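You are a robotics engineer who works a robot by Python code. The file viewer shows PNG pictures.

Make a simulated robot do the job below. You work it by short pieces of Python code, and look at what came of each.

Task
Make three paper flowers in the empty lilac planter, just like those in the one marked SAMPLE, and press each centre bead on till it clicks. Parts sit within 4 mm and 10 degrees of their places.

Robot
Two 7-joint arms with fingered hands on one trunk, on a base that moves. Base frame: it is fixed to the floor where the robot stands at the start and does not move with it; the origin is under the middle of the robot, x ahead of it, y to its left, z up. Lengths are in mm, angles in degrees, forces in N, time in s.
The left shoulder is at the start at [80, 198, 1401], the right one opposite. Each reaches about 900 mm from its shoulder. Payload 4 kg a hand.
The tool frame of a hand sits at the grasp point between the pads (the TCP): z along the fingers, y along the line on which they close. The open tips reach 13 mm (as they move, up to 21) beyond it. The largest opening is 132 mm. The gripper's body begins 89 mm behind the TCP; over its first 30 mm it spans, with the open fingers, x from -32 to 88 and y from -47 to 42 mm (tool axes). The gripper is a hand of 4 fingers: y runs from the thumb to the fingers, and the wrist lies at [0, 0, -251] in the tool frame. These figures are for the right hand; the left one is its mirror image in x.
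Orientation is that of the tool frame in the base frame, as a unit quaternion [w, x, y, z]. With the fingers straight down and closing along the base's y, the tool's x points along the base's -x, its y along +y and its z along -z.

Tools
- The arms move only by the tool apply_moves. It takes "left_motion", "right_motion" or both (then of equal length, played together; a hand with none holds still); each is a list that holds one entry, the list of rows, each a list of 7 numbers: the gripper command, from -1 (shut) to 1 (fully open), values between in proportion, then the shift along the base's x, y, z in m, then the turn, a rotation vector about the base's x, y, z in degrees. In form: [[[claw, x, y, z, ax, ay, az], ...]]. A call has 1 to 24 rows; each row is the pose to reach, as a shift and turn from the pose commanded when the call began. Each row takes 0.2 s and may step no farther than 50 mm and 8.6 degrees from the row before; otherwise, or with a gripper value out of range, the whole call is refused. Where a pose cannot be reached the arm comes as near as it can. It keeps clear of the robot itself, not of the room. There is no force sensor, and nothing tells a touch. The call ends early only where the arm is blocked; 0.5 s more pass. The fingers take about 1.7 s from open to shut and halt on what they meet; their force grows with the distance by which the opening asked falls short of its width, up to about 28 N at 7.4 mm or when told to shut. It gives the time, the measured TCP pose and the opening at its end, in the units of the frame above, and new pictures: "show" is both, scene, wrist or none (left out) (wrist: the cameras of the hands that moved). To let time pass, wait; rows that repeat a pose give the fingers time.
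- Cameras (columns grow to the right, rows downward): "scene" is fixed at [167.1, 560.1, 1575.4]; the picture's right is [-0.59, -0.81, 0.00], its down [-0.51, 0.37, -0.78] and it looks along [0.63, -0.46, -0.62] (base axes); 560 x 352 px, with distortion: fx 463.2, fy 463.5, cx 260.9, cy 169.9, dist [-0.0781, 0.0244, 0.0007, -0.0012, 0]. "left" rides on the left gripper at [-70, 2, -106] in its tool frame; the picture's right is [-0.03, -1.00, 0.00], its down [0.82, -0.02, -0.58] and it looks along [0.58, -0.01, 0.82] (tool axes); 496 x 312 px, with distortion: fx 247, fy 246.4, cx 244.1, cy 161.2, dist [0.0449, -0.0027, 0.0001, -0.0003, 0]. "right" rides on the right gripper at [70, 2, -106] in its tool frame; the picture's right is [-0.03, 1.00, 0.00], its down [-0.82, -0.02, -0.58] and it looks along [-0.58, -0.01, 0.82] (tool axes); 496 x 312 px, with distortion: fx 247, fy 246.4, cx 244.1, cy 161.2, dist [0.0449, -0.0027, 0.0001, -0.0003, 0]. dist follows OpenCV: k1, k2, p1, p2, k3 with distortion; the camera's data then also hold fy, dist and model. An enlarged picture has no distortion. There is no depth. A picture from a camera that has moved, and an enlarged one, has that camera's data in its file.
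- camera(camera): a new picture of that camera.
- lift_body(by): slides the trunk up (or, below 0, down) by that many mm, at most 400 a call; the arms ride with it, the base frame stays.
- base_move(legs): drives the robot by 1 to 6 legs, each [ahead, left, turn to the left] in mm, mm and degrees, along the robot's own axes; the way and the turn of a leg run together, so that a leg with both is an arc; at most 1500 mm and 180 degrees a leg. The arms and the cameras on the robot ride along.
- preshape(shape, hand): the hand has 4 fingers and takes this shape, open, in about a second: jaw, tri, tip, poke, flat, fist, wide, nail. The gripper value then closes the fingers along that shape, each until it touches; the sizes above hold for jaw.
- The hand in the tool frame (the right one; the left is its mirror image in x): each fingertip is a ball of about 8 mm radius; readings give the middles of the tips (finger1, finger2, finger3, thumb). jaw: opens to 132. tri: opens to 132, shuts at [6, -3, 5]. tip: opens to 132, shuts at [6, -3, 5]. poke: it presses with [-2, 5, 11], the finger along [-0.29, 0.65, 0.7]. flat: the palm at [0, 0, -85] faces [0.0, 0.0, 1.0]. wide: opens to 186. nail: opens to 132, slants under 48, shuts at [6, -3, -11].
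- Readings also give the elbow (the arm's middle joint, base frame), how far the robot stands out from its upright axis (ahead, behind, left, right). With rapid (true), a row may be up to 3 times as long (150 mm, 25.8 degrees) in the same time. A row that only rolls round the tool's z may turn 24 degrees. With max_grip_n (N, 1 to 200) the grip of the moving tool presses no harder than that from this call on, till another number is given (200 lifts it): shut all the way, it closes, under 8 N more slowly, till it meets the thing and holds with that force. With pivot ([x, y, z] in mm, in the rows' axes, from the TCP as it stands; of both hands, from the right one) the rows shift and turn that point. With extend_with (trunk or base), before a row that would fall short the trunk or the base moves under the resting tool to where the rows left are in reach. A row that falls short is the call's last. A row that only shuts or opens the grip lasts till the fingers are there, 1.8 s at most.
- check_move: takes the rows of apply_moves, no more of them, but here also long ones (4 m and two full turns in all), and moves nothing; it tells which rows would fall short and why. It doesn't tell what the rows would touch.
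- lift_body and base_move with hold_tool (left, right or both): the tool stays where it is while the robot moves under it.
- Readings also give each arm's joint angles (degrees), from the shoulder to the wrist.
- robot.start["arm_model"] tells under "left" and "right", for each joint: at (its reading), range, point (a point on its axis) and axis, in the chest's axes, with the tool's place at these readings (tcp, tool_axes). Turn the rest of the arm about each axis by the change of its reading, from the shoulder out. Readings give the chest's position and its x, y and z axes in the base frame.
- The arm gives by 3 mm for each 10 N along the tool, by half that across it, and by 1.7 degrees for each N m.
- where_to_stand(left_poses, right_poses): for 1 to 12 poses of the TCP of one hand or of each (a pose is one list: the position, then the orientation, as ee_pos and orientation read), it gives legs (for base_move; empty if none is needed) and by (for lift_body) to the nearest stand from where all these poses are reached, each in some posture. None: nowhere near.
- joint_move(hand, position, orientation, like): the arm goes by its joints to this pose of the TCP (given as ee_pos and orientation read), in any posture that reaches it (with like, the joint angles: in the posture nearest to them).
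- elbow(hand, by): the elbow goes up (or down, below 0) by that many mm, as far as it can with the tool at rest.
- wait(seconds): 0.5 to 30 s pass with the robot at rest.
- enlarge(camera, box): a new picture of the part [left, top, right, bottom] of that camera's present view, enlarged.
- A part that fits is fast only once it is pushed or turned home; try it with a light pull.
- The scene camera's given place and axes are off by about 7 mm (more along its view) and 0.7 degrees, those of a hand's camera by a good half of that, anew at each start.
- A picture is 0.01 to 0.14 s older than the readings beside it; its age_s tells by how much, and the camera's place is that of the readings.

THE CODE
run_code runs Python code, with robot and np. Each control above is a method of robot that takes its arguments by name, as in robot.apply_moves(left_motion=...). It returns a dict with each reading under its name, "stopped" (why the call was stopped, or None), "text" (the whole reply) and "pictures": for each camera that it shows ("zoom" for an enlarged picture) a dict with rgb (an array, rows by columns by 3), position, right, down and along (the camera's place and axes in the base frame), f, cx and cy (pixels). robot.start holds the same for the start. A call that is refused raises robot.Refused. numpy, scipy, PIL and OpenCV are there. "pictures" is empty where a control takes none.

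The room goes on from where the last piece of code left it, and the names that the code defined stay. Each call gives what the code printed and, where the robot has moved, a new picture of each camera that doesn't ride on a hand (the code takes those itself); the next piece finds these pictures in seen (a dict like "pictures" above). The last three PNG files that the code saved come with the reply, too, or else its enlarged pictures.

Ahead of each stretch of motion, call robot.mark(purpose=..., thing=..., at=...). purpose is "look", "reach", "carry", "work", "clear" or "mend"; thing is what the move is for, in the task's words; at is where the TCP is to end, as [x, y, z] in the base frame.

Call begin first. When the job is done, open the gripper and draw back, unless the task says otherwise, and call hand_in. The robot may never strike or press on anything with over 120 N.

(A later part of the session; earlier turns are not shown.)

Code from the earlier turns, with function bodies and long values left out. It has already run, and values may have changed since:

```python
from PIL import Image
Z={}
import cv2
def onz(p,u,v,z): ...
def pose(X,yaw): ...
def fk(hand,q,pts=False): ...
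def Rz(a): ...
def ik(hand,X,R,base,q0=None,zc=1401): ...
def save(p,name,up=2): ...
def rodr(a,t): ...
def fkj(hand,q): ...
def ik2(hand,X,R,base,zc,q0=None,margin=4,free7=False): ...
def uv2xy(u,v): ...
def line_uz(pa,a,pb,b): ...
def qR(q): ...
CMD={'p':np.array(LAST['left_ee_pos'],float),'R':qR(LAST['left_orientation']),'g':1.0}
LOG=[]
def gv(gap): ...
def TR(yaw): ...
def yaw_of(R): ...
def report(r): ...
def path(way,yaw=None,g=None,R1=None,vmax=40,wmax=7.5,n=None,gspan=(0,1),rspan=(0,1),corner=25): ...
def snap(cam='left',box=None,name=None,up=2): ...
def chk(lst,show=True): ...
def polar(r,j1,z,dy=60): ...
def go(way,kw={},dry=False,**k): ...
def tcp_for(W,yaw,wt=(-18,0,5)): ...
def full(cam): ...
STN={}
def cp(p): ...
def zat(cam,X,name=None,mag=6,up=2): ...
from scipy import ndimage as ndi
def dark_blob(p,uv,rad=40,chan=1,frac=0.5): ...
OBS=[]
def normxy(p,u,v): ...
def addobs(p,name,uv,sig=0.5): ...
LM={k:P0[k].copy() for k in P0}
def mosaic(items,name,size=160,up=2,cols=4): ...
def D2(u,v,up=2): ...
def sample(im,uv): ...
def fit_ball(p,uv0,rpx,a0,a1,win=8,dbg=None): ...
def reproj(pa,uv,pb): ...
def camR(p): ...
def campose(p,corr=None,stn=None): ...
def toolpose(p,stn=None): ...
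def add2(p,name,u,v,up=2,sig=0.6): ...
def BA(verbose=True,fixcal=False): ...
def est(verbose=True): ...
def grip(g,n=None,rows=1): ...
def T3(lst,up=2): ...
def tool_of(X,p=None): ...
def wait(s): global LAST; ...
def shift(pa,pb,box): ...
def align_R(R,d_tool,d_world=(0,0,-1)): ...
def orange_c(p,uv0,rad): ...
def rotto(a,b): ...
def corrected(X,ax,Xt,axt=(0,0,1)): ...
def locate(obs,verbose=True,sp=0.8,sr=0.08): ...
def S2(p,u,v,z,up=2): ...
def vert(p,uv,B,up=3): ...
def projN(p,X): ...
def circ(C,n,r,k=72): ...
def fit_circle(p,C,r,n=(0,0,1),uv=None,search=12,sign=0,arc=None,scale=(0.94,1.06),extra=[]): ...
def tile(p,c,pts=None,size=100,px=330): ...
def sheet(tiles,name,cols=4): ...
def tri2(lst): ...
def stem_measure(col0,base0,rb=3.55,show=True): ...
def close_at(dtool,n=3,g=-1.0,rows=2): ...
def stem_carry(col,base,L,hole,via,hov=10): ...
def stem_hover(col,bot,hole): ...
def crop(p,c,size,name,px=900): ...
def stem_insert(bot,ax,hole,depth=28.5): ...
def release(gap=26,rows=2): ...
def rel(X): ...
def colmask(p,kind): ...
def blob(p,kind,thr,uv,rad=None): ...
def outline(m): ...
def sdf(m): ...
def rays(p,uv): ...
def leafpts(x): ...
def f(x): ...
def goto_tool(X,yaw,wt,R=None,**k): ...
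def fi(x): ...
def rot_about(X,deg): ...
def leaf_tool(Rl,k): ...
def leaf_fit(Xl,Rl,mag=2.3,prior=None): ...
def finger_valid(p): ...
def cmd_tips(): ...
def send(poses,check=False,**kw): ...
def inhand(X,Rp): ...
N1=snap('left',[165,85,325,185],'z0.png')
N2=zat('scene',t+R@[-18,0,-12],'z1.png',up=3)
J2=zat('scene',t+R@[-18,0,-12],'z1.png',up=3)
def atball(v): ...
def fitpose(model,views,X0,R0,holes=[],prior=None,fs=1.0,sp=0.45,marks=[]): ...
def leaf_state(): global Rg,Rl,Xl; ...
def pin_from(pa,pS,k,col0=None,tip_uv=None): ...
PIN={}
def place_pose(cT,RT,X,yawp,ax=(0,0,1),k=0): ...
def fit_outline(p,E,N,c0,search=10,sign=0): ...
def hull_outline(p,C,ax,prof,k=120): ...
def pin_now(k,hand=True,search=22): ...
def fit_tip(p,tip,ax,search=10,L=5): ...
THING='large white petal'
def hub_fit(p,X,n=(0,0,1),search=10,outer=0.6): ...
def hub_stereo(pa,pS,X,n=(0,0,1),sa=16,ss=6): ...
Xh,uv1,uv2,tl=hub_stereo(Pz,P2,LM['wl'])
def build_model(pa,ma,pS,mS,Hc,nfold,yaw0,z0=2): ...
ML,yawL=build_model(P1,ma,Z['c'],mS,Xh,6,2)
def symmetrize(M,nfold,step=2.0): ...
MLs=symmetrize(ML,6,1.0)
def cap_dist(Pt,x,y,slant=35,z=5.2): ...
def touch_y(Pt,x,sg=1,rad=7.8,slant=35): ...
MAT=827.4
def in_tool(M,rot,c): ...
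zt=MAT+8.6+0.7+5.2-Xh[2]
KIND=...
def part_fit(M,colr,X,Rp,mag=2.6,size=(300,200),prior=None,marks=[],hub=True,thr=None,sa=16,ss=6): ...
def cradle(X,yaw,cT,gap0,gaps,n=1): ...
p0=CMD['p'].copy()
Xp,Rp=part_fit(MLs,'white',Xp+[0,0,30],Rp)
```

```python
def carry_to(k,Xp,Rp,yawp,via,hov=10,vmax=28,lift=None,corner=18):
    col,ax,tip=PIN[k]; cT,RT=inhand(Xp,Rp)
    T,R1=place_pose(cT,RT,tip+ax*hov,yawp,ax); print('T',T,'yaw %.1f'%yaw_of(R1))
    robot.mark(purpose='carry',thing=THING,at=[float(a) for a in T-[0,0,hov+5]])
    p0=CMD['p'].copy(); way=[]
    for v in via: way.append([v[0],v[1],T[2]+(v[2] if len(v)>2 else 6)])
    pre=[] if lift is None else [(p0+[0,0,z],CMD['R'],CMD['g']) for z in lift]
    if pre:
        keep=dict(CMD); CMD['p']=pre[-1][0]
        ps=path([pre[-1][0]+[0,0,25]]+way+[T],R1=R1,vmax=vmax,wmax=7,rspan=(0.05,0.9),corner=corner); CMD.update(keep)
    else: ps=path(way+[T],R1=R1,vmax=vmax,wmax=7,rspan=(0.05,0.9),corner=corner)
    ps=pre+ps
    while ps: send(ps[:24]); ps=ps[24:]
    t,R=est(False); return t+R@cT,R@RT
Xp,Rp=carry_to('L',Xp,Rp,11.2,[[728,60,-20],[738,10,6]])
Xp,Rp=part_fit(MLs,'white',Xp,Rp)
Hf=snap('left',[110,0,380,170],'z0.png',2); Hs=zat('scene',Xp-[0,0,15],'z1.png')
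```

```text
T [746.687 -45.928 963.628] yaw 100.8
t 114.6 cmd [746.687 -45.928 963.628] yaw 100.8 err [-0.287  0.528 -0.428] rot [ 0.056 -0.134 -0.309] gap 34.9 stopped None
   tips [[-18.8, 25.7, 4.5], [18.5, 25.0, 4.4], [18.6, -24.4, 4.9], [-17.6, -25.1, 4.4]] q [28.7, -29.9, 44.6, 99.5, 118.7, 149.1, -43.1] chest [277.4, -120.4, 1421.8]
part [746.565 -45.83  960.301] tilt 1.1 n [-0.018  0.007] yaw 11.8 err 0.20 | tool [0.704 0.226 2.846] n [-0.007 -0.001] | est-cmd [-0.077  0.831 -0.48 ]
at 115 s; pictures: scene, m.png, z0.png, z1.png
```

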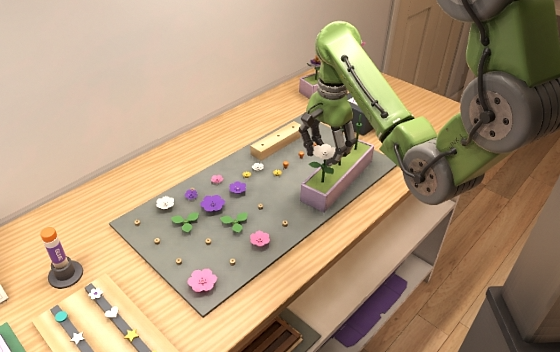

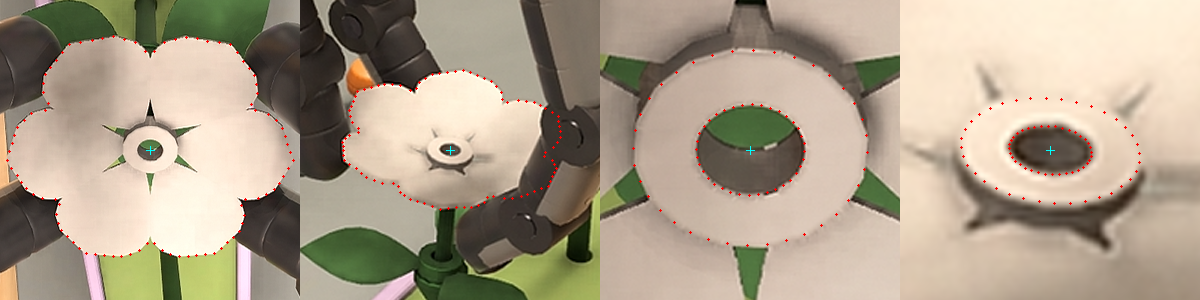

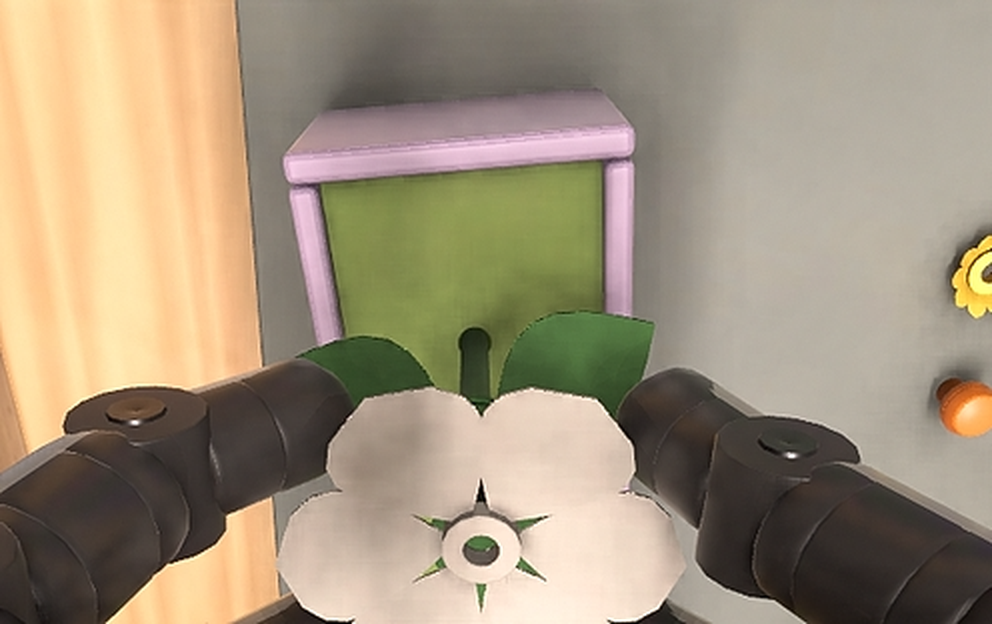

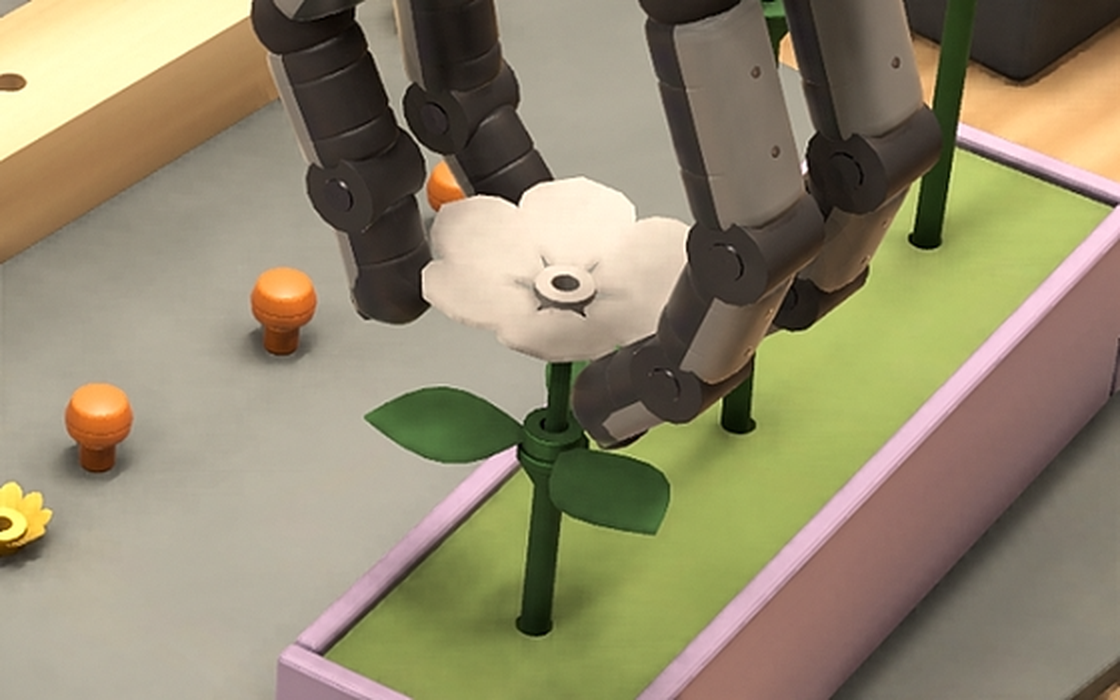

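```python
def hole_mark(k):
    hole=LM['hole'+k]; ph=zat('left',hole); uvh,s,sc,E=fit_circle(ph,hole,3.55,sign=1,arc=(160,380),search=10,scale=(0.98,1.02))
    print('hole mark resid px',uvh-projN(ph,hole)[0],'score %.1f'%sc); return (ph,hole,uvh),tile(ph,uvh,E,80,300)
def thread(k,Xp,Rp,depth,maxd=3.0,mid=3.0):
    col,ax,tip=PIN[k]; m=Xp-Rp[:,2]*mid; h=(m-tip)@ax; d=tip+ax*h-m; H0=(Xp-tip)@ax; print('offset',d,'hub top above tip',H0)
    assert np.linalg.norm(d)<maxd
    p1=CMD['p']+d; Rc=CMD['R']; g=CMD['g']; tot=H0+depth
    zs=[0.8]+[z for z in [2.5,4.5,6.5,8.5,11,14,17.5,21,24.5,28] if z<tot-0.8]+[tot]
    send([(p1-ax*z,Rc,g) for z in zs]); return Xp+d-ax*tot
mk,tl=hole_mark('L'); sheet([tl],'m2.png')
Xp,Rp=part_fit(MLs,'white',Xp,Rp,marks=[mk])
Xp=thread('L',Xp,Rp,10)
Hf=zat('left',Xp,'z0.png',mag=3); Hs=zat('scene',Xp-[0,0,5],'z1.png')
```

```text
hole mark resid px [-0.1 -1.2] score 4.7
part [746.692 -46.083 960.082] tilt 1.3 n [-0.02  0.01] yaw 11.8 err 0.21 | tool [0.886 0.214 3.141] n [-0.01   0.001] | est-cmd [-0.001  0.756 -0.404]
offset [-0.459 -0.443 -0.001] hub top above tip 9.101508586318397
t 116.6 cmd [746.176 -46.267 944.525] yaw 100.8 err [-0.376  0.467  0.675] rot [ 0.056 -0.134 -0.309] gap 34.9 stopped None
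   tips [[-18.8, 25.7, 4.5], [18.5, 25.0, 4.4], [18.6, -24.4, 4.9], [-17.6, -25.1, 4.4]] q [28.7, -28.1, 39.4, 100.6, 122.9, 144.0, -39.0] chest [277.5, -120.4, 1421.8]
at 117 s; pictures: scene, m.png, z0.png, z1.png
```

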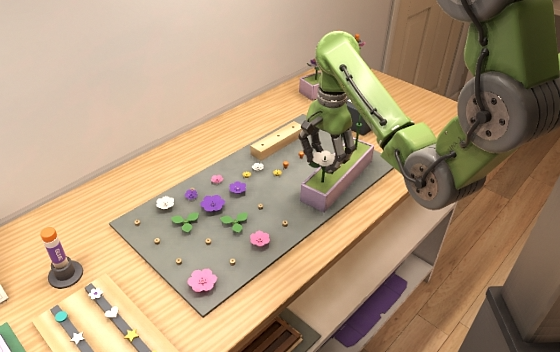

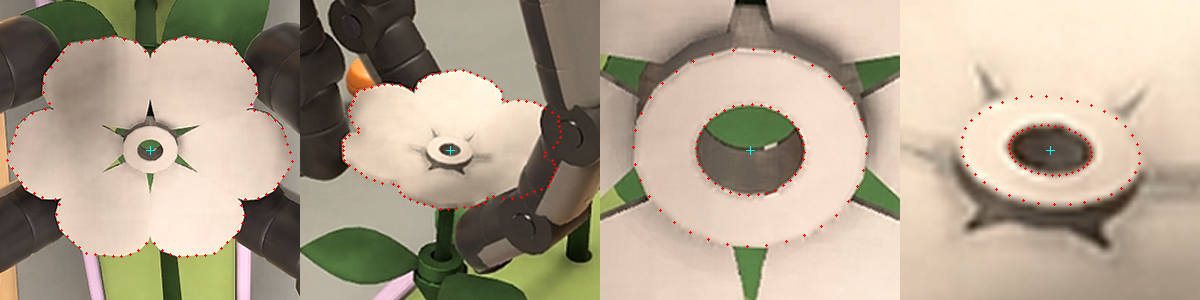

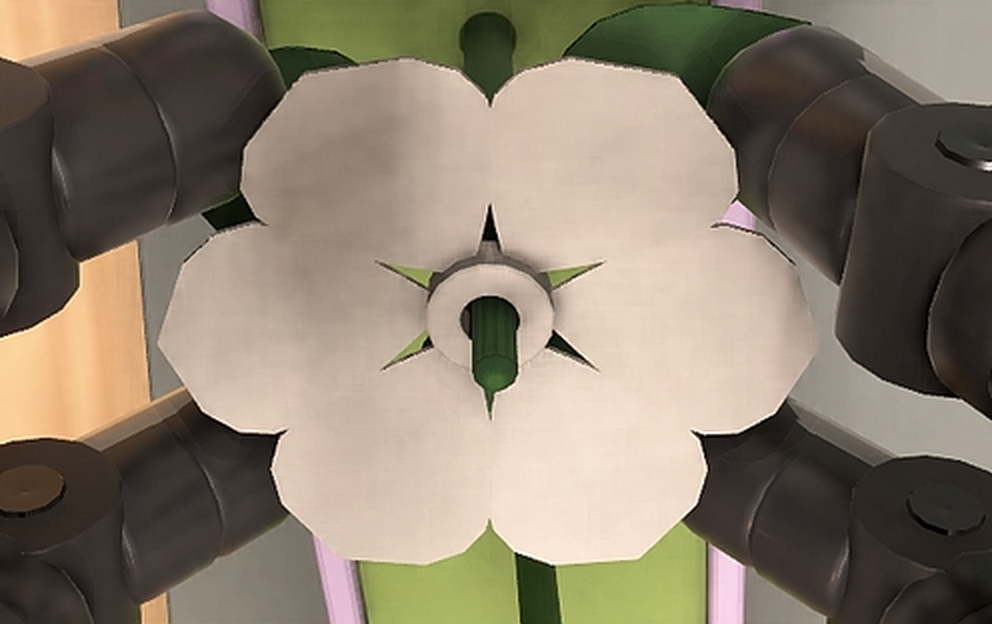

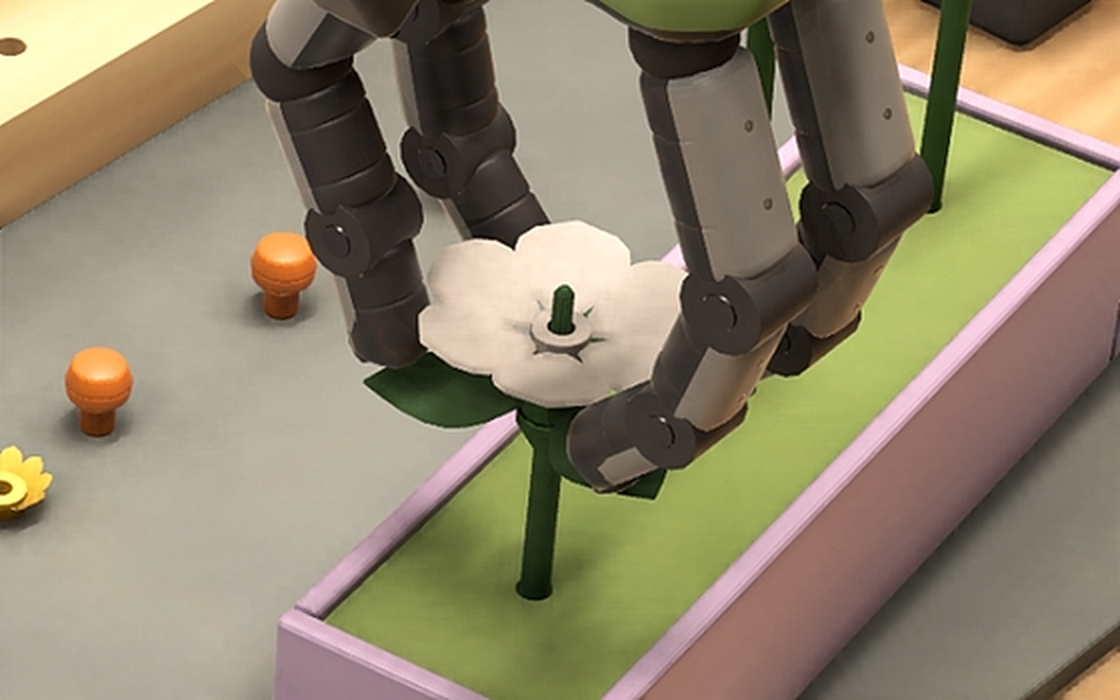

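```python
def let_go(gaps,gap_end,rise=30,yaw=None,shift=(0,0,0)):
    p0=CMD['p'].copy(); Rc=CMD['R']; pe=p0+[0,0,rise]+np.array(shift)
    robot.mark(purpose='clear',thing=THING,at=[float(a) for a in pe])
    ps=[(p0,Rc,gv(g)) for g in gaps]
    keep=dict(CMD); CMD['g']=gv(gaps[-1]); ps+=path([p0+[0,0,rise*0.5],pe],R1=Rc if yaw is None else TR(yaw),g=gv(gap_end),vmax=14,rspan=(0.4,1),gspan=(0.5,1),corner=4); CMD.update(keep)
    send(ps)
def after(k,M,colr,level,yawp,size=(260,200)):
    mk,t1=hole_mark(k); locate([mk],sp=0.5,verbose=False)
    tl=pin_now(k); sheet(tl+[cv2.resize(t1,(330,330))],'m2.png')
    col,ax,tip=PIN[k]
    X,R_=part_fit(M,colr,col+ax*5*level,rotto([0,0,1],ax)@Rz(yawp),hub=False,marks=[mk],size=size,prior=15)
    print('seat height over collar %.1f (want %.1f)'%((X-col)@ax,5*level),'off axis',X-col-ax*((X-col)@ax))
let_go([40,46,52],52,rise=30,yaw=108)
after('L',MLs,'white',2,11.2)
```

```text
t 118.9 cmd [746.176 -46.267 974.525] yaw 108.0 err [-0.376  1.867  0.275] rot [ 0.025 -0.16  -0.181] gap 51.1 stopped None
   tips [[-17.9, 34.1, 4.9], [18.2, 32.9, 4.9], [18.8, -33.9, 5.9], [-18.3, -33.3, 5.3]] q [28.8, -30.9, 48.1, 98.2, 114.2, 154.5, -40.5] chest [277.5, -120.5, 1421.8]
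hole mark resid px [ -4.4 -11. ] score 0.9
pin L scene only [ 0.001 -0.306 73.599] score 8.8
   stereo [ 1.279 -2.104 72.166] 0.71 len 87.20107301951755 score 8.3
part [746.666 -48.078 930.503] tilt 0.5 n [-0.005  0.007] yaw 11.6 err 0.27 | tool [ 1.584  0.813 43.822] n [-0.008 -0.002] | est-cmd [ 0.606 -0.098 -0.198]
seat height over collar 9.2 (want 10.0) off axis [ 0.632 -1.802 -0.006]
at 119 s; pictures: scene, m2.png, m.png
```

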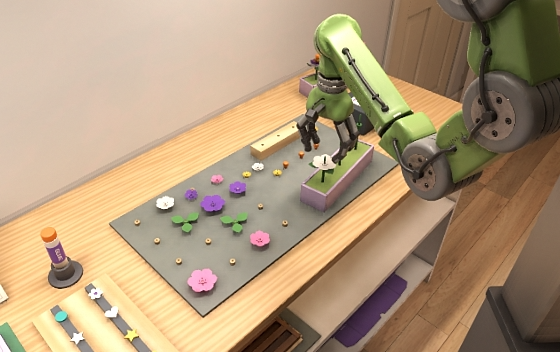

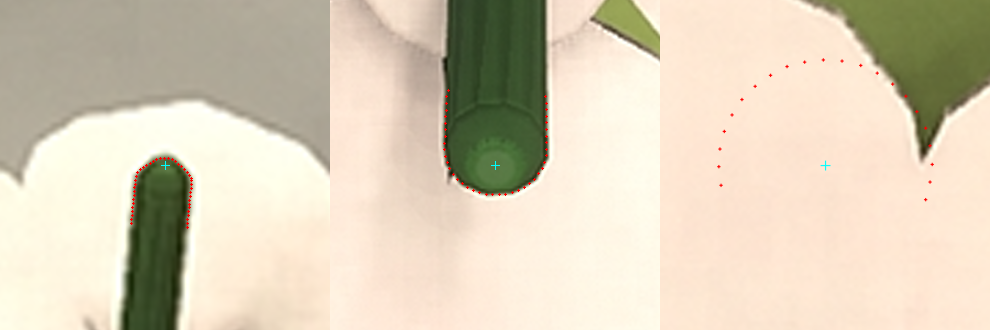

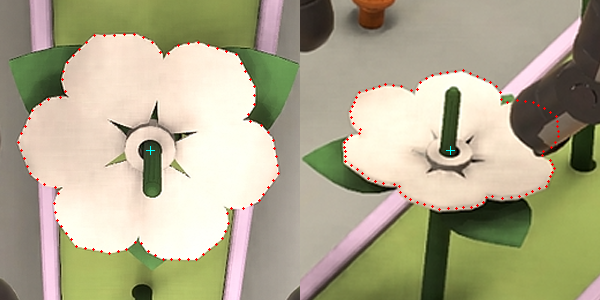

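```python
def after(k,M,colr,level,yawp,size=(260,200),thr=None):
    STN.pop(('left',len(LOG)-1),None)
    tl=pin_now(k); sheet(tl,'m2.png')
    col,ax,tip=PIN[k]; pa=zat('left',tip); uv,sc,E=fit_tip(pa,tip,ax,search=14)
    X,R_=part_fit(M,colr,col+ax*5*level,rotto([0,0,1],ax)@Rz(yawp),hub=False,marks=[(pa,tip,uv)],size=size,prior=15,thr=thr)
    h=(X-tip)@ax+28.3; print('seat height over collar %.1f (want %.1f)'%(h,5*level),'off axis',X-tip-ax*((X-tip)@ax))
    return X,R_
after('L',MLs,'white',2,11.2)
THING='medium purple petal'
X=LM['pm']; T=tcp_for(X,116,(0,0,2))
robot.mark(purpose='reach',thing=THING,at=[float(a) for a in T])
go([[770,-15,972],T+[-15,-18,70],T+[0,0,32]],yaw=116,g=gv(44),vmax=34,corner=20)
P1=zat('left',X,'z0.png',mag=3,up=2); P2=zat('scene',X); Pz=zat('left',X)
Xh,uv1,uv2,tl=hub_stereo(Pz,P2,X); sheet(tl,'m2.png')
OBS[:]=[o for o in OBS if o['name']!='pm']; addobs(Pz,'pm',uv1); addobs(P2,'pm',uv2); LM['pm']=Xh
ma=blob(P1,'purple',0.08,projN(P1,Xh)[0]); mS=blob(Z['a'],'purple',0.08,projN(Z['a'],Xh)[0])
MM,yawM=build_model(P1,ma,Z['a'],mS,Xh,6,26)
Pw=MM@Rz(yawM).T+Xh
sheet([tile(P1,projN(P1,Xh)[0],projN(P1,Pw[::5]),260,450),tile(Z['a'],projN(Z['a'],Xh)[0],projN(Z['a'],Pw[::5]),130,450)],'m.png')
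MMs=symmetrize(MM,6,1.0)
zt=MAT+8.6+0.7+5.2-Xh[2]; print('hub z in tool',zt)
for rot in [90,60]:
    Pt=in_tool(MMs-[0,0,0.5],rot,[0,0,zt]); print(rot,touch_y(Pt,18),'equator',touch_y(in_tool(MMs*[1,1,0],rot,[0,0,5.2]),18,rad=8)[0])
est();
```

```text
pin L scene only [ 0.001 -0.306 73.599] score 8.8
   stereo [-0.109 -0.3   73.703] 0.17 len 88.7034630101796 score 8.5
part [745.542 -46.429 931.778] tilt 0.3 n [-0.002  0.005] yaw 11.4 err 0.23 | tool [ 1.598  0.831 43.748] n [-0.007 -0.003] | est-cmd [-0.456  1.513  1.005]
seat height over collar 9.1 (want 10.0) off axis [-0.492 -0.149 -0.001]
t 121.8 cmd [880.528 101.001 873.947] yaw 116.0 err [-1.328 -0.601 -0.147] rot [-0.316 -0.073 -0.169] gap 44.3 stopped None
   tips [[-18.6, 29.4, 4.9], [17.9, 30.3, 5.2], [17.7, -30.1, 5.3], [-18.2, -30.0, 5.5]] q [50.9, 6.3, 21.1, 70.0, 139.2, 120.3, -29.8] chest [279.3, -120.5, 1421.1]
hub [879.636 101.433 840.821] miss 0.55 scales 0.983 0.992
z tip, notch 3.1410051894949174 1.8978144981832374 fit 0.9923583702506761
[(0, 21.9), (5, 21.5), (10, 21.1), (15, 20.8), (20, 20.2), (25, 19.1), (30, 18.2)]
yaw 27.81655449532768 centre [-0.105  0.034  2.694]
hub z in tool 1.0786113132073751
90 (np.float64(18.9), array([-0.457, -0.729, -0.51 ]), array([14.464, 14.978, -1.201])) equator 22.1
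60 (np.float64(19.5), array([-0.724, -0.565, -0.395]), array([12.369, 17.665, -1.522])) equator 23.3
est-cmd [-1.733 -0.411 -0.465] [-0.187  0.069 -0.295]
at 122 s; pictures: scene, z0.png, m2.png, m.png
```

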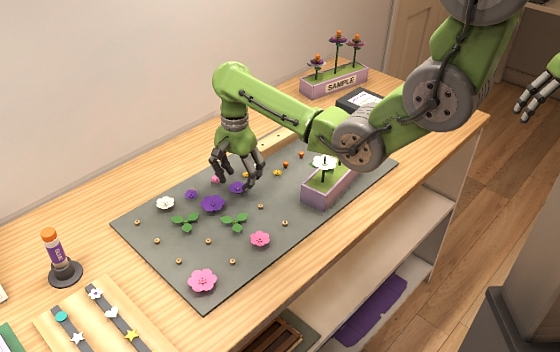

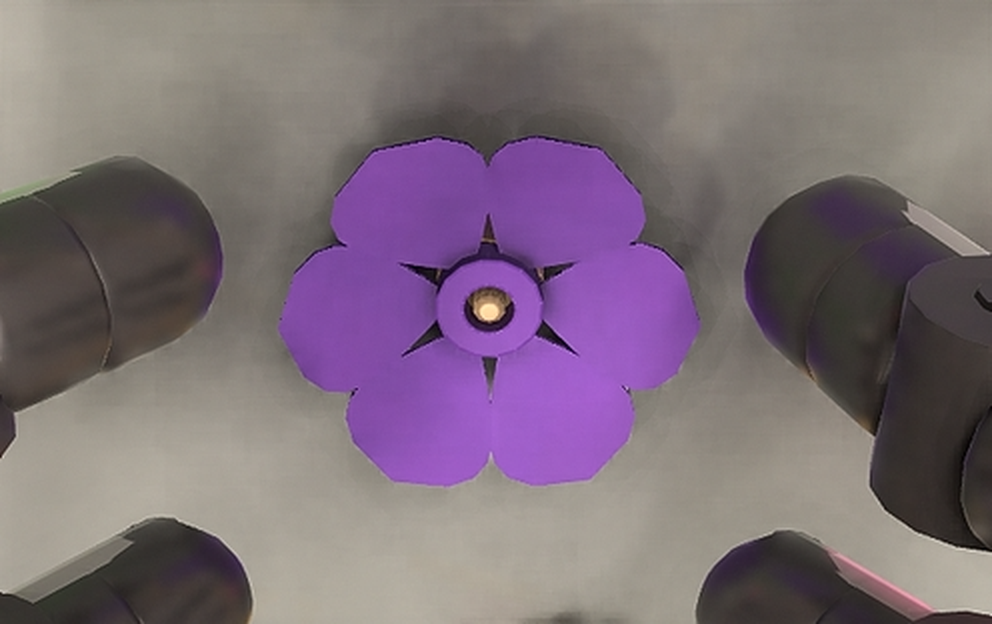

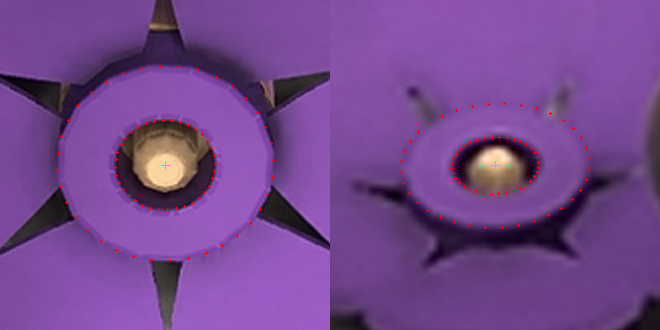

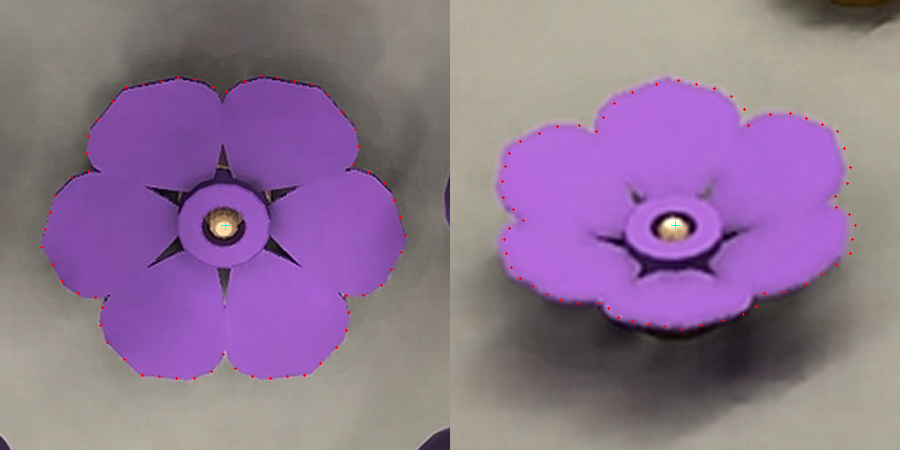

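```python
def on_level(X,z,name=None):
    """hub on a known level: scene ray gives the place, which then fixes the hand's station"""
    pS=zat('scene',X); pz=zat('left',X)
    uv1,s1,sc1,E1=hub_fit(pz,X,search=24); uv2,s2,sc2,E2=hub_fit(pS,X,search=7)
    Xs=onz(cp(pS),*uv2,z); Xt,e=tri2([(pz,uv1),(pS,uv2)]); print('scene',Xs,'stereo',Xt,e)
    Xn=0.65*Xs+0.35*onz(cp(pS),*uv2,Xt[2]); locate([(pz,Xn,uv1)],sp=0.6)
    sheet([tile(pz,uv1,E1,pz['f']/9,300),tile(pS,uv2,E2,50,300)],'m2.png')
    return Xn
Xh=on_level(Xh,839.5)
MM,yawM=build_model(P1,ma,Z['a'],mS,Xh,6,27)
MMs=symmetrize(MM,6,1.0); MMs[:,:2]*=1-0.2/20
zt=MAT+8.6+0.7+5.2-Xh[2]; print('hub z in tool',zt); est()
Pt=in_tool(MMs-[0,0,0.5],90,[0,0,zt]); ty=touch_y(Pt,18); print(ty,'equator',touch_y(in_tool(MMs*[1,1,0],90,[0,0,5.2]),18,rad=8)[0])
gt=2*(ty[0]-8)-2.0; print(gt)
cradle(Xh,yawM+90,[0,0,zt],35,[gt+9,gt+4.5,gt])
Xp,Rp=part_fit(MMs,'purple',Xh,Rz(yawM),mag=3,size=(280,160))
```

```text
scene [880.893 100.878 839.5  ] stereo [879.575 101.45  840.891] 0.52
locate [ 0.584  0.345 -0.029] [ 0.015 -0.023  0.014] res mm [ 0.025 -0.002]
z tip, notch 3.32466170919844 1.9117029457710135 fit 0.3570646195752619
[(0, 22.1), (5, 21.6), (10, 21.2), (15, 21.0), (20, 20.3), (25, 19.3), (30, 17.9)]
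yaw 27.865083831131276 centre [-0.074  0.363  2.817]
hub z in tool 1.9131438164107522
est-cmd [-1.092 -0.031 -0.498] [-0.172  0.046 -0.282]
(np.float64(19.3), array([-0.506, -0.707, -0.495]), array([14.075, 15.094, -0.457])) equator 22.0
20.6
t 125.1 cmd [881.51  101.213 842.398] yaw 118.1 err [ 0.29  -0.613  0.702] rot [-0.113  0.145 -0.31 ] gap 22.0 stopped None
   tips [[-18.5, 18.2, 4.9], [18.2, 19.4, 5.2], [17.3, -18.1, 5.6], [-18.6, -17.9, 4.9]] q [50.6, 8.8, 16.6, 66.7, 143.2, 112.4, -23.2] chest [279.3, -120.6, 1421.1]
part [880.18  100.989 840.92 ] tilt 0.6 n [ 0.011 -0.   ] yaw 28.5 err 0.04 | tool [-1.248  0.557  1.019] n [ 0.004 -0.01 ] | est-cmd [-0.254 -1.068 -0.461]
at 125 s; pictures: scene, m2.png, m.png
```

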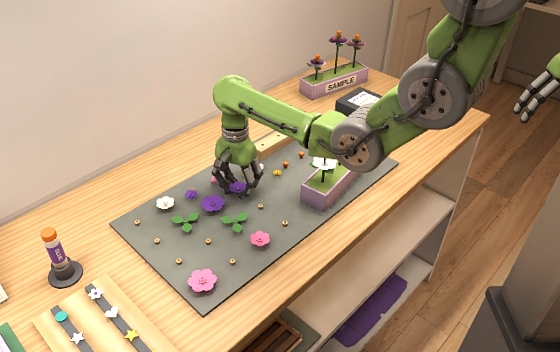

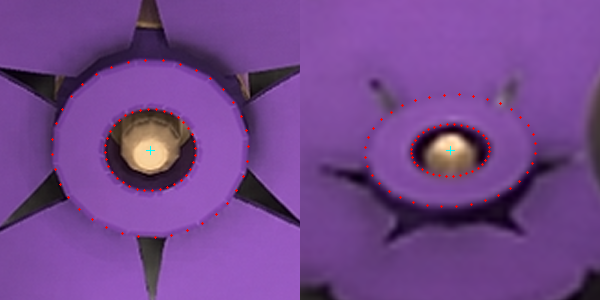

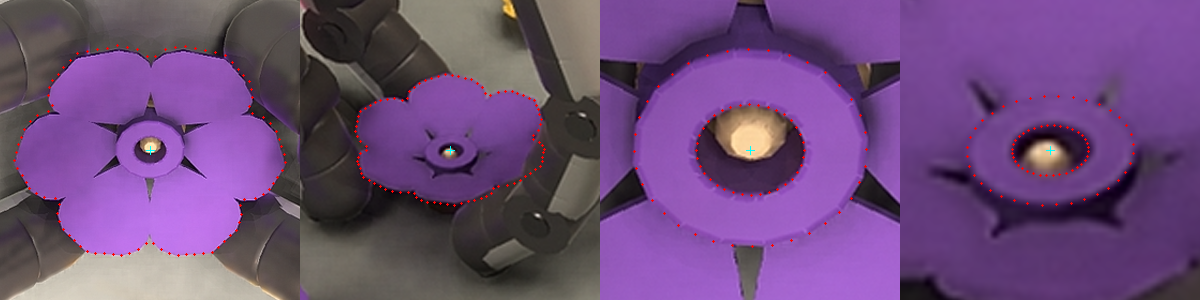

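```python
Xp,Rp=carry_to('L',Xp,Rp,36.3,[[860,80,-15],[790,5,6]],lift=[1,3,6,12])
Xp,Rp=part_fit(MMs,'purple',Xp,Rp,mag=3,size=(280,170),sa=30,ss=8)
Hs=zat('scene',Xp-[0,0,10],'z1.png')
print(Xp-PIN['L'][2])
```

```text
T [747.204 -47.077 962.037] yaw 125.6
t 129.6 cmd [747.204 -47.077 962.037] yaw 125.6 err [-0.004  0.777  0.363] rot [ 0.03   0.274 -0.147] gap 19.8 stopped None
   tips [[-18.1, 17.8, 5.4], [18.4, 17.1, 4.5], [17.7, -17.6, 5.7], [-17.9, -17.5, 4.9]] q [28.3, -26.9, 40.6, 101.3, 115.5, 152.6, -20.9] chest [277.3, -119.7, 1423.0]
part [746.098 -46.396 961.628] tilt 2.6 n [ 0.044 -0.003] yaw 35.6 err 0.10 | tool [-0.972  1.155  0.569] n [ 0.027 -0.045] | est-cmd [0.395 0.554 0.171]
[ 0.064 -0.049 10.618]
at 130 s; pictures: scene, m.png, z1.png
```

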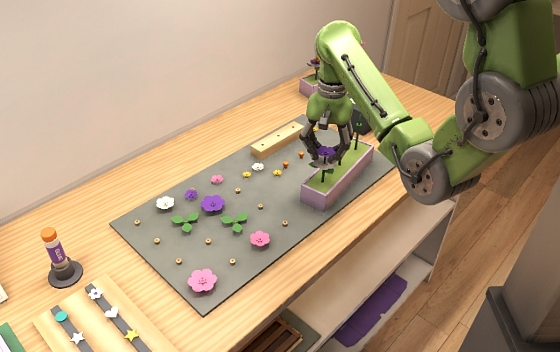

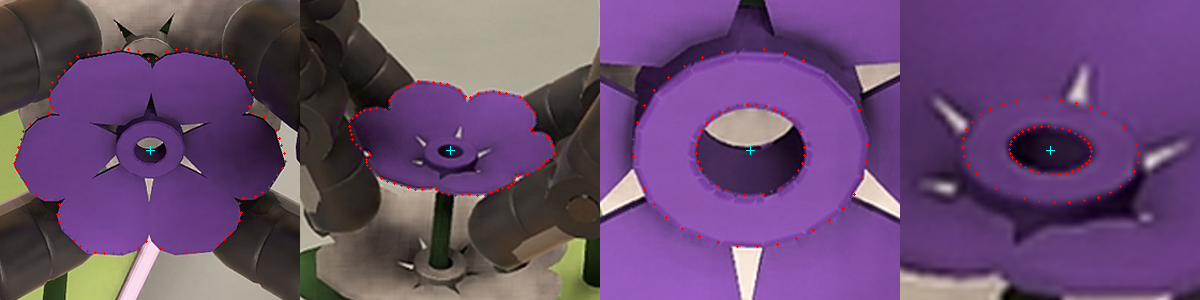

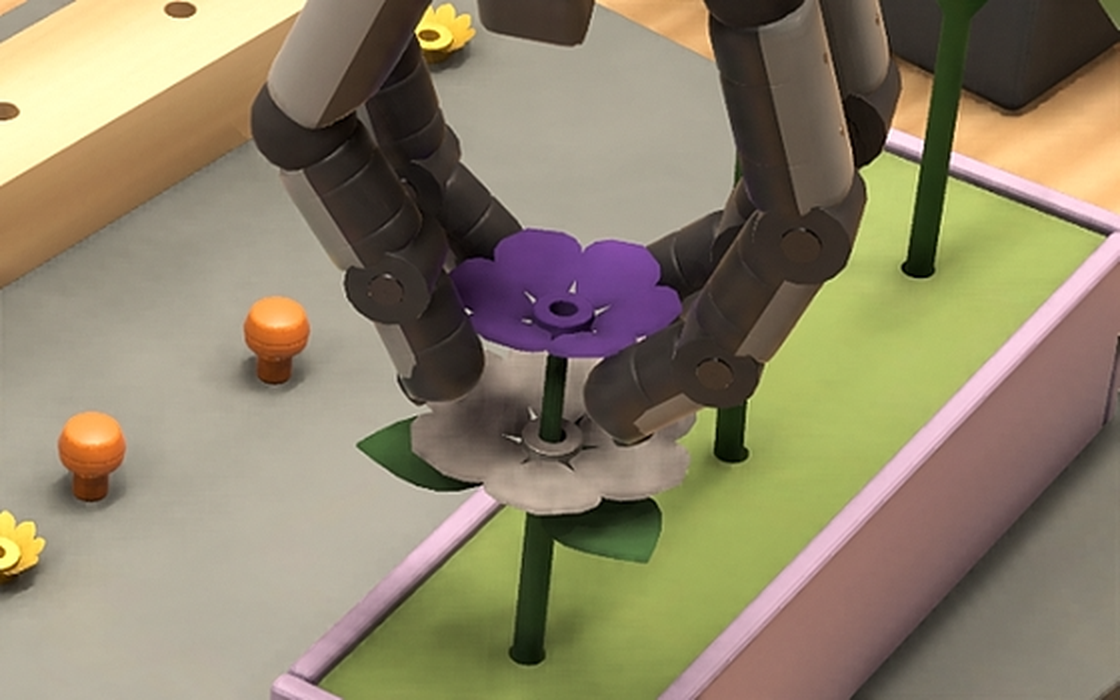

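```python
Xp=thread('L',Xp,Rp,1.6)
Hf=zat('left',Xp,mag=6); Hs=zat('scene',Xp)
def peek(X,sz=(200,110)):
    a=zat('left',X,mag=5); b=zat('scene',X); sheet([tile(a,projN(a,X)[0],None,sz[0],450),tile(b,projN(b,X)[0],None,sz[1],450)],'m3.png')
peek(Xp,(260,150))
```

```text
offset [0.07  0.013 0.   ] hub top above tip 10.618246372178914
t 131.2 cmd [747.273 -47.022 949.819] yaw 125.6 err [0.127 1.222 0.781] rot [ 0.03   0.274 -0.147] gap 19.8 stopped None
   tips [[-18.1, 17.8, 5.4], [18.4, 17.1, 4.5], [17.7, -17.6, 5.7], [-17.9, -17.5, 4.9]] q [28.4, -25.5, 36.8, 102.3, 118.5, 149.1, -18.0] chest [277.4, -119.7, 1423.0]
at 131 s; pictures: scene, m3.png
```

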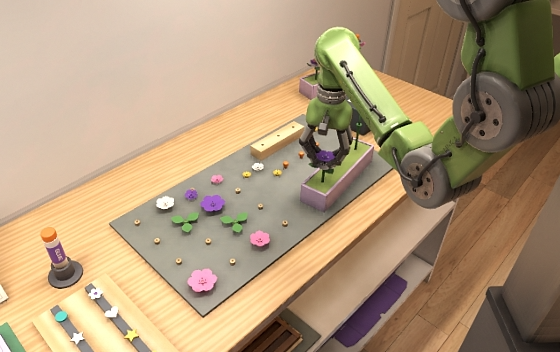

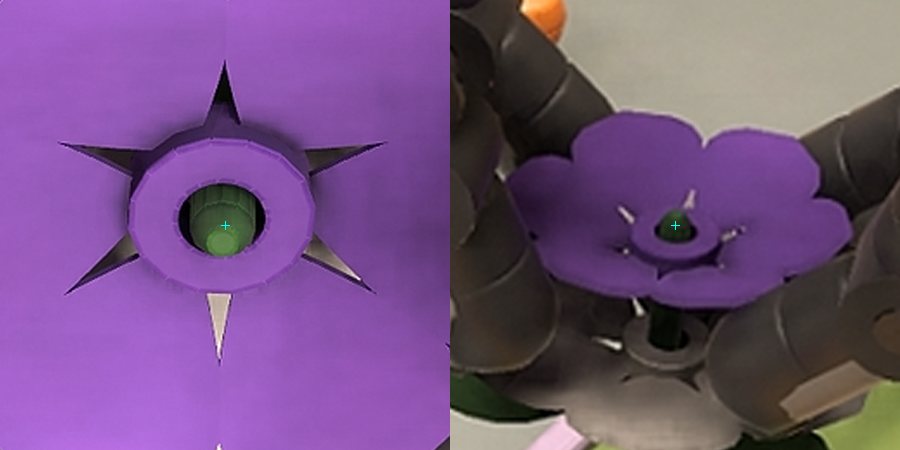

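```python
let_go([25,30,36],38,rise=24)
after('L',MMs,'purple',3,36.3,size=(220,160))
Image.open('m.png').save('m3.png')
THING='small pink petal'
X=LM['ps']; T=tcp_for(X,135,(0,0,2))
robot.mark(purpose='reach',thing=THING,at=[float(a) for a in T])
go([[775,-18,972],T+[-20,-16,70],T+[0,0,30]],yaw=135,g=gv(32),vmax=36,corner=20)
P1=zat('left',X,'z0.png',mag=4,up=2); P2=zat('scene',X); Pz=zat('left',X)
Xh,uv1,uv2,tl=hub_stereo(Pz,P2,X,sa=24); sheet(tl,'m2.png'); est();
```

```text
t 133.6 cmd [747.273 -47.022 973.819] yaw 125.6 err [-0.173 -0.378 -0.019] rot [-0.021  0.173 -0.403] gap 38.0 stopped None
   tips [[-18.2, 27.1, 4.9], [18.3, 27.5, 5.3], [17.7, -26.7, 4.9], [-18.1, -27.5, 5.8]] q [28.2, -28.8, 44.8, 100.4, 112.6, 156.0, -23.7] chest [277.2, -119.7, 1423.0]
pin L scene only [ 0.516 -0.259 73.598] score 5.1
   stereo [ 1.361 -0.855 72.814] 0.4 len 87.82895001721292 score 4.1
part [746.529 -46.844 936.398] tilt 0.7 n [-0.007  0.011] yaw 34.1 err 0.16 | tool [-0.639  0.329 37.82 ] n [-0.011 -0.012] | est-cmd [-0.509 -0.36   0.401]
seat height over collar 13.7 (want 15.0) off axis [ 0.065 -0.587 -0.002]
t 136.7 cmd [946.541 118.72  863.632] yaw 135.0 err [-0.441  1.98   0.268] rot [-0.194 -0.168 -0.284] gap 32.7 stopped None
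   tips [[-18.1, 23.6, 4.9], [17.8, 24.1, 5.5], [17.6, -24.5, 5.0], [-18.6, -24.0, 5.1]] q [51.0, 25.8, 8.9, 55.0, 145.2, 108.9, -5.0] chest [278.4, -119.2, 1422.4]
hub [946.603 118.893 831.364] miss 0.17 scales 0.992 0.954
est-cmd [-0.219  0.654 -0.078] [-0.148 -0.097 -0.417]
at 137 s; pictures: scene, m3.png, z0.png, m2.png
```

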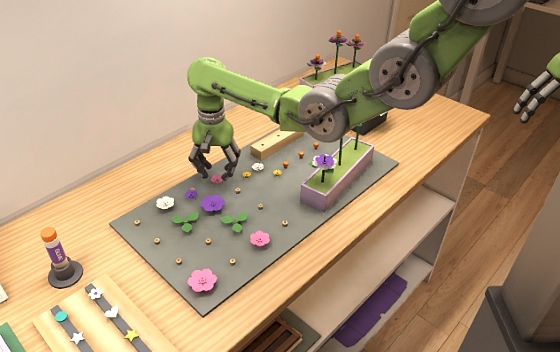

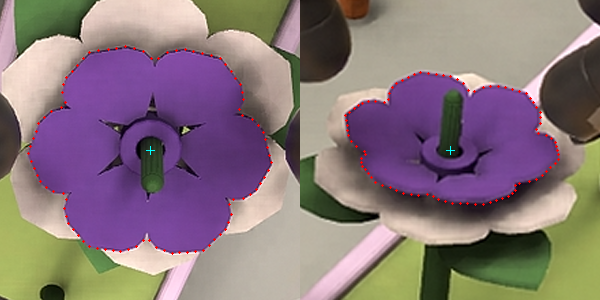

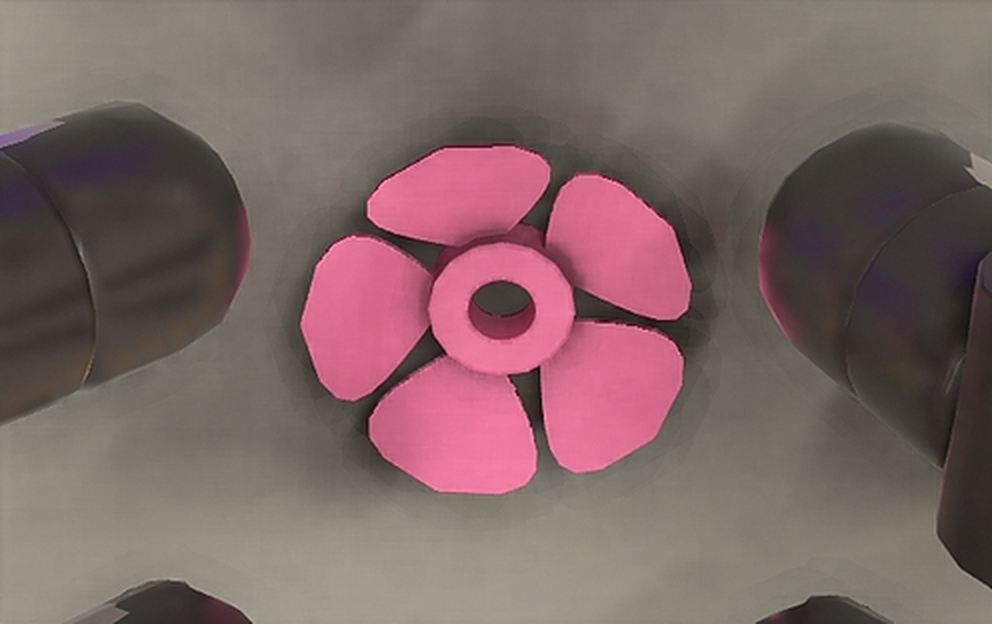

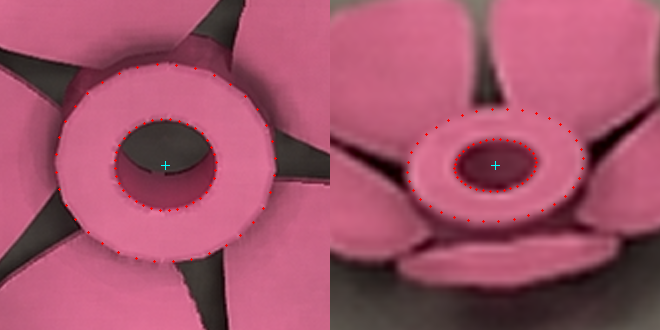

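```python
MAT=826.9
def blob2(p,kind,thr,uv,close):
    m=ndi.gaussian_filter(colmask(p,kind),0.6)>thr
    k=cv2.getStructuringElement(cv2.MORPH_ELLIPSE,(2*close+1,2*close+1)); m=cv2.morphologyEx(m.astype(np.uint8),cv2.MORPH_CLOSE,k)>0
    m=ndi.binary_fill_holes(m); lab,n=ndi.label(m)
    d,idx=ndi.distance_transform_edt(lab==0,return_indices=True); v,u=int(round(uv[1])),int(round(uv[0]))
    return lab==lab[idx[0][v,u],idx[1][v,u]]
OBS[:]=[o for o in OBS if o['name']!='ps']; addobs(Pz,'ps',uv1); addobs(P2,'ps',uv2); LM['ps']=Xh
ma=blob2(P1,'pink',0.1,projN(P1,Xh)[0],8); mS=blob2(P2,'pink',0.1,projN(P2,Xh)[0],3)
MS,yawS=build_model(P1,ma,P2,mS,Xh,5,8,z0=4)
Pw=MS@Rz(yawS).T+Xh
sheet([tile(P1,projN(P1,Xh)[0],projN(P1,Pw[::3]),240,500),tile(P2,projN(P2,Xh)[0],projN(P2,Pw[::3]),100,500)],'m.png')
for a,b in [((302,322),None)]: pass
g2=crop(P2,projN(P2,Xh)[0],100,'z1.png',700)
```

```text
z tip, notch 2.545725608259119 1.3426215398469747 fit 0.4610617043298124
[(0, 15.7), (6, 15.5), (12, 15.3), (18, 15.3), (24, 15.0), (30, 14.3), (36, 13.5)]
yaw 8.00434094905305 centre [-0.006  0.048  2.14 ]
at 137 s; pictures: m.png, z1.png
```

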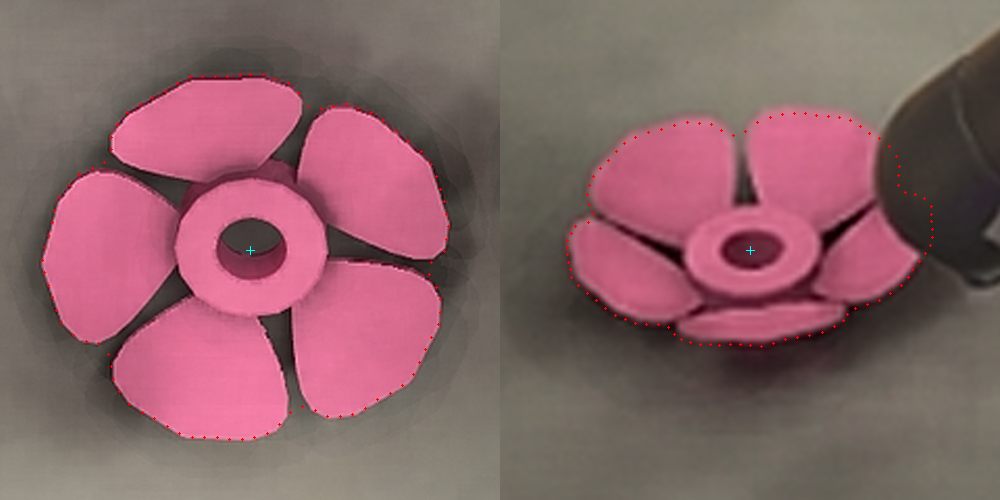

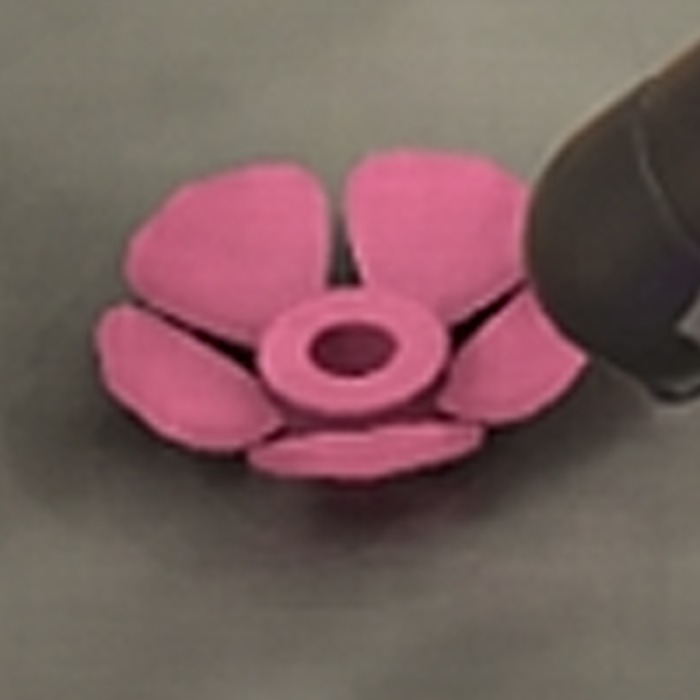

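```python
mS=blob2(Z['a'],'pink',0.1,projN(Z['a'],Xh)[0],3)
MS,yawS=build_model(P1,ma,Z['a'],mS,Xh,5,8,z0=4)
def T_(p,c,size,px=450,gain=1.0):
    t=tile(p,c,None,size,px); return np.clip(255*(t/255.)**gain,0,255).astype(np.uint8)
Jz=snap('left',[185,150,268,202]); Jz2=snap('left',[225,150,308,202])
tl=[T_(N2,D2(677,495,3),60,gain=0.55),T_(N2,D2(1000,600,3),60,gain=0.55),T_(N2,D2(825,330,3),60,gain=0.55),T_(N2,D2(1130,430,3),60,gain=0.55),
    T_(N1,D2(170,280),140,gain=0.55),T_(N1,D2(800,295),140,gain=0.55),T_(J2,D2(1015,705,3),60,gain=0.55),T_(J2,D2(672,575,3),60,gain=0.55)]
sheet(tl,'m.png')
```

```text
z tip, notch 2.109853649776044 0.41890533459029045 fit 1.2708838401526223
[(0, 15.8), (6, 15.6), (12, 15.4), (18, 15.4), (24, 15.1), (30, 14.3), (36, 13.8)]
yaw 8.118219566663992 centre [ 0.216 -0.174  1.538]
at 137 s; pictures: m.png
```

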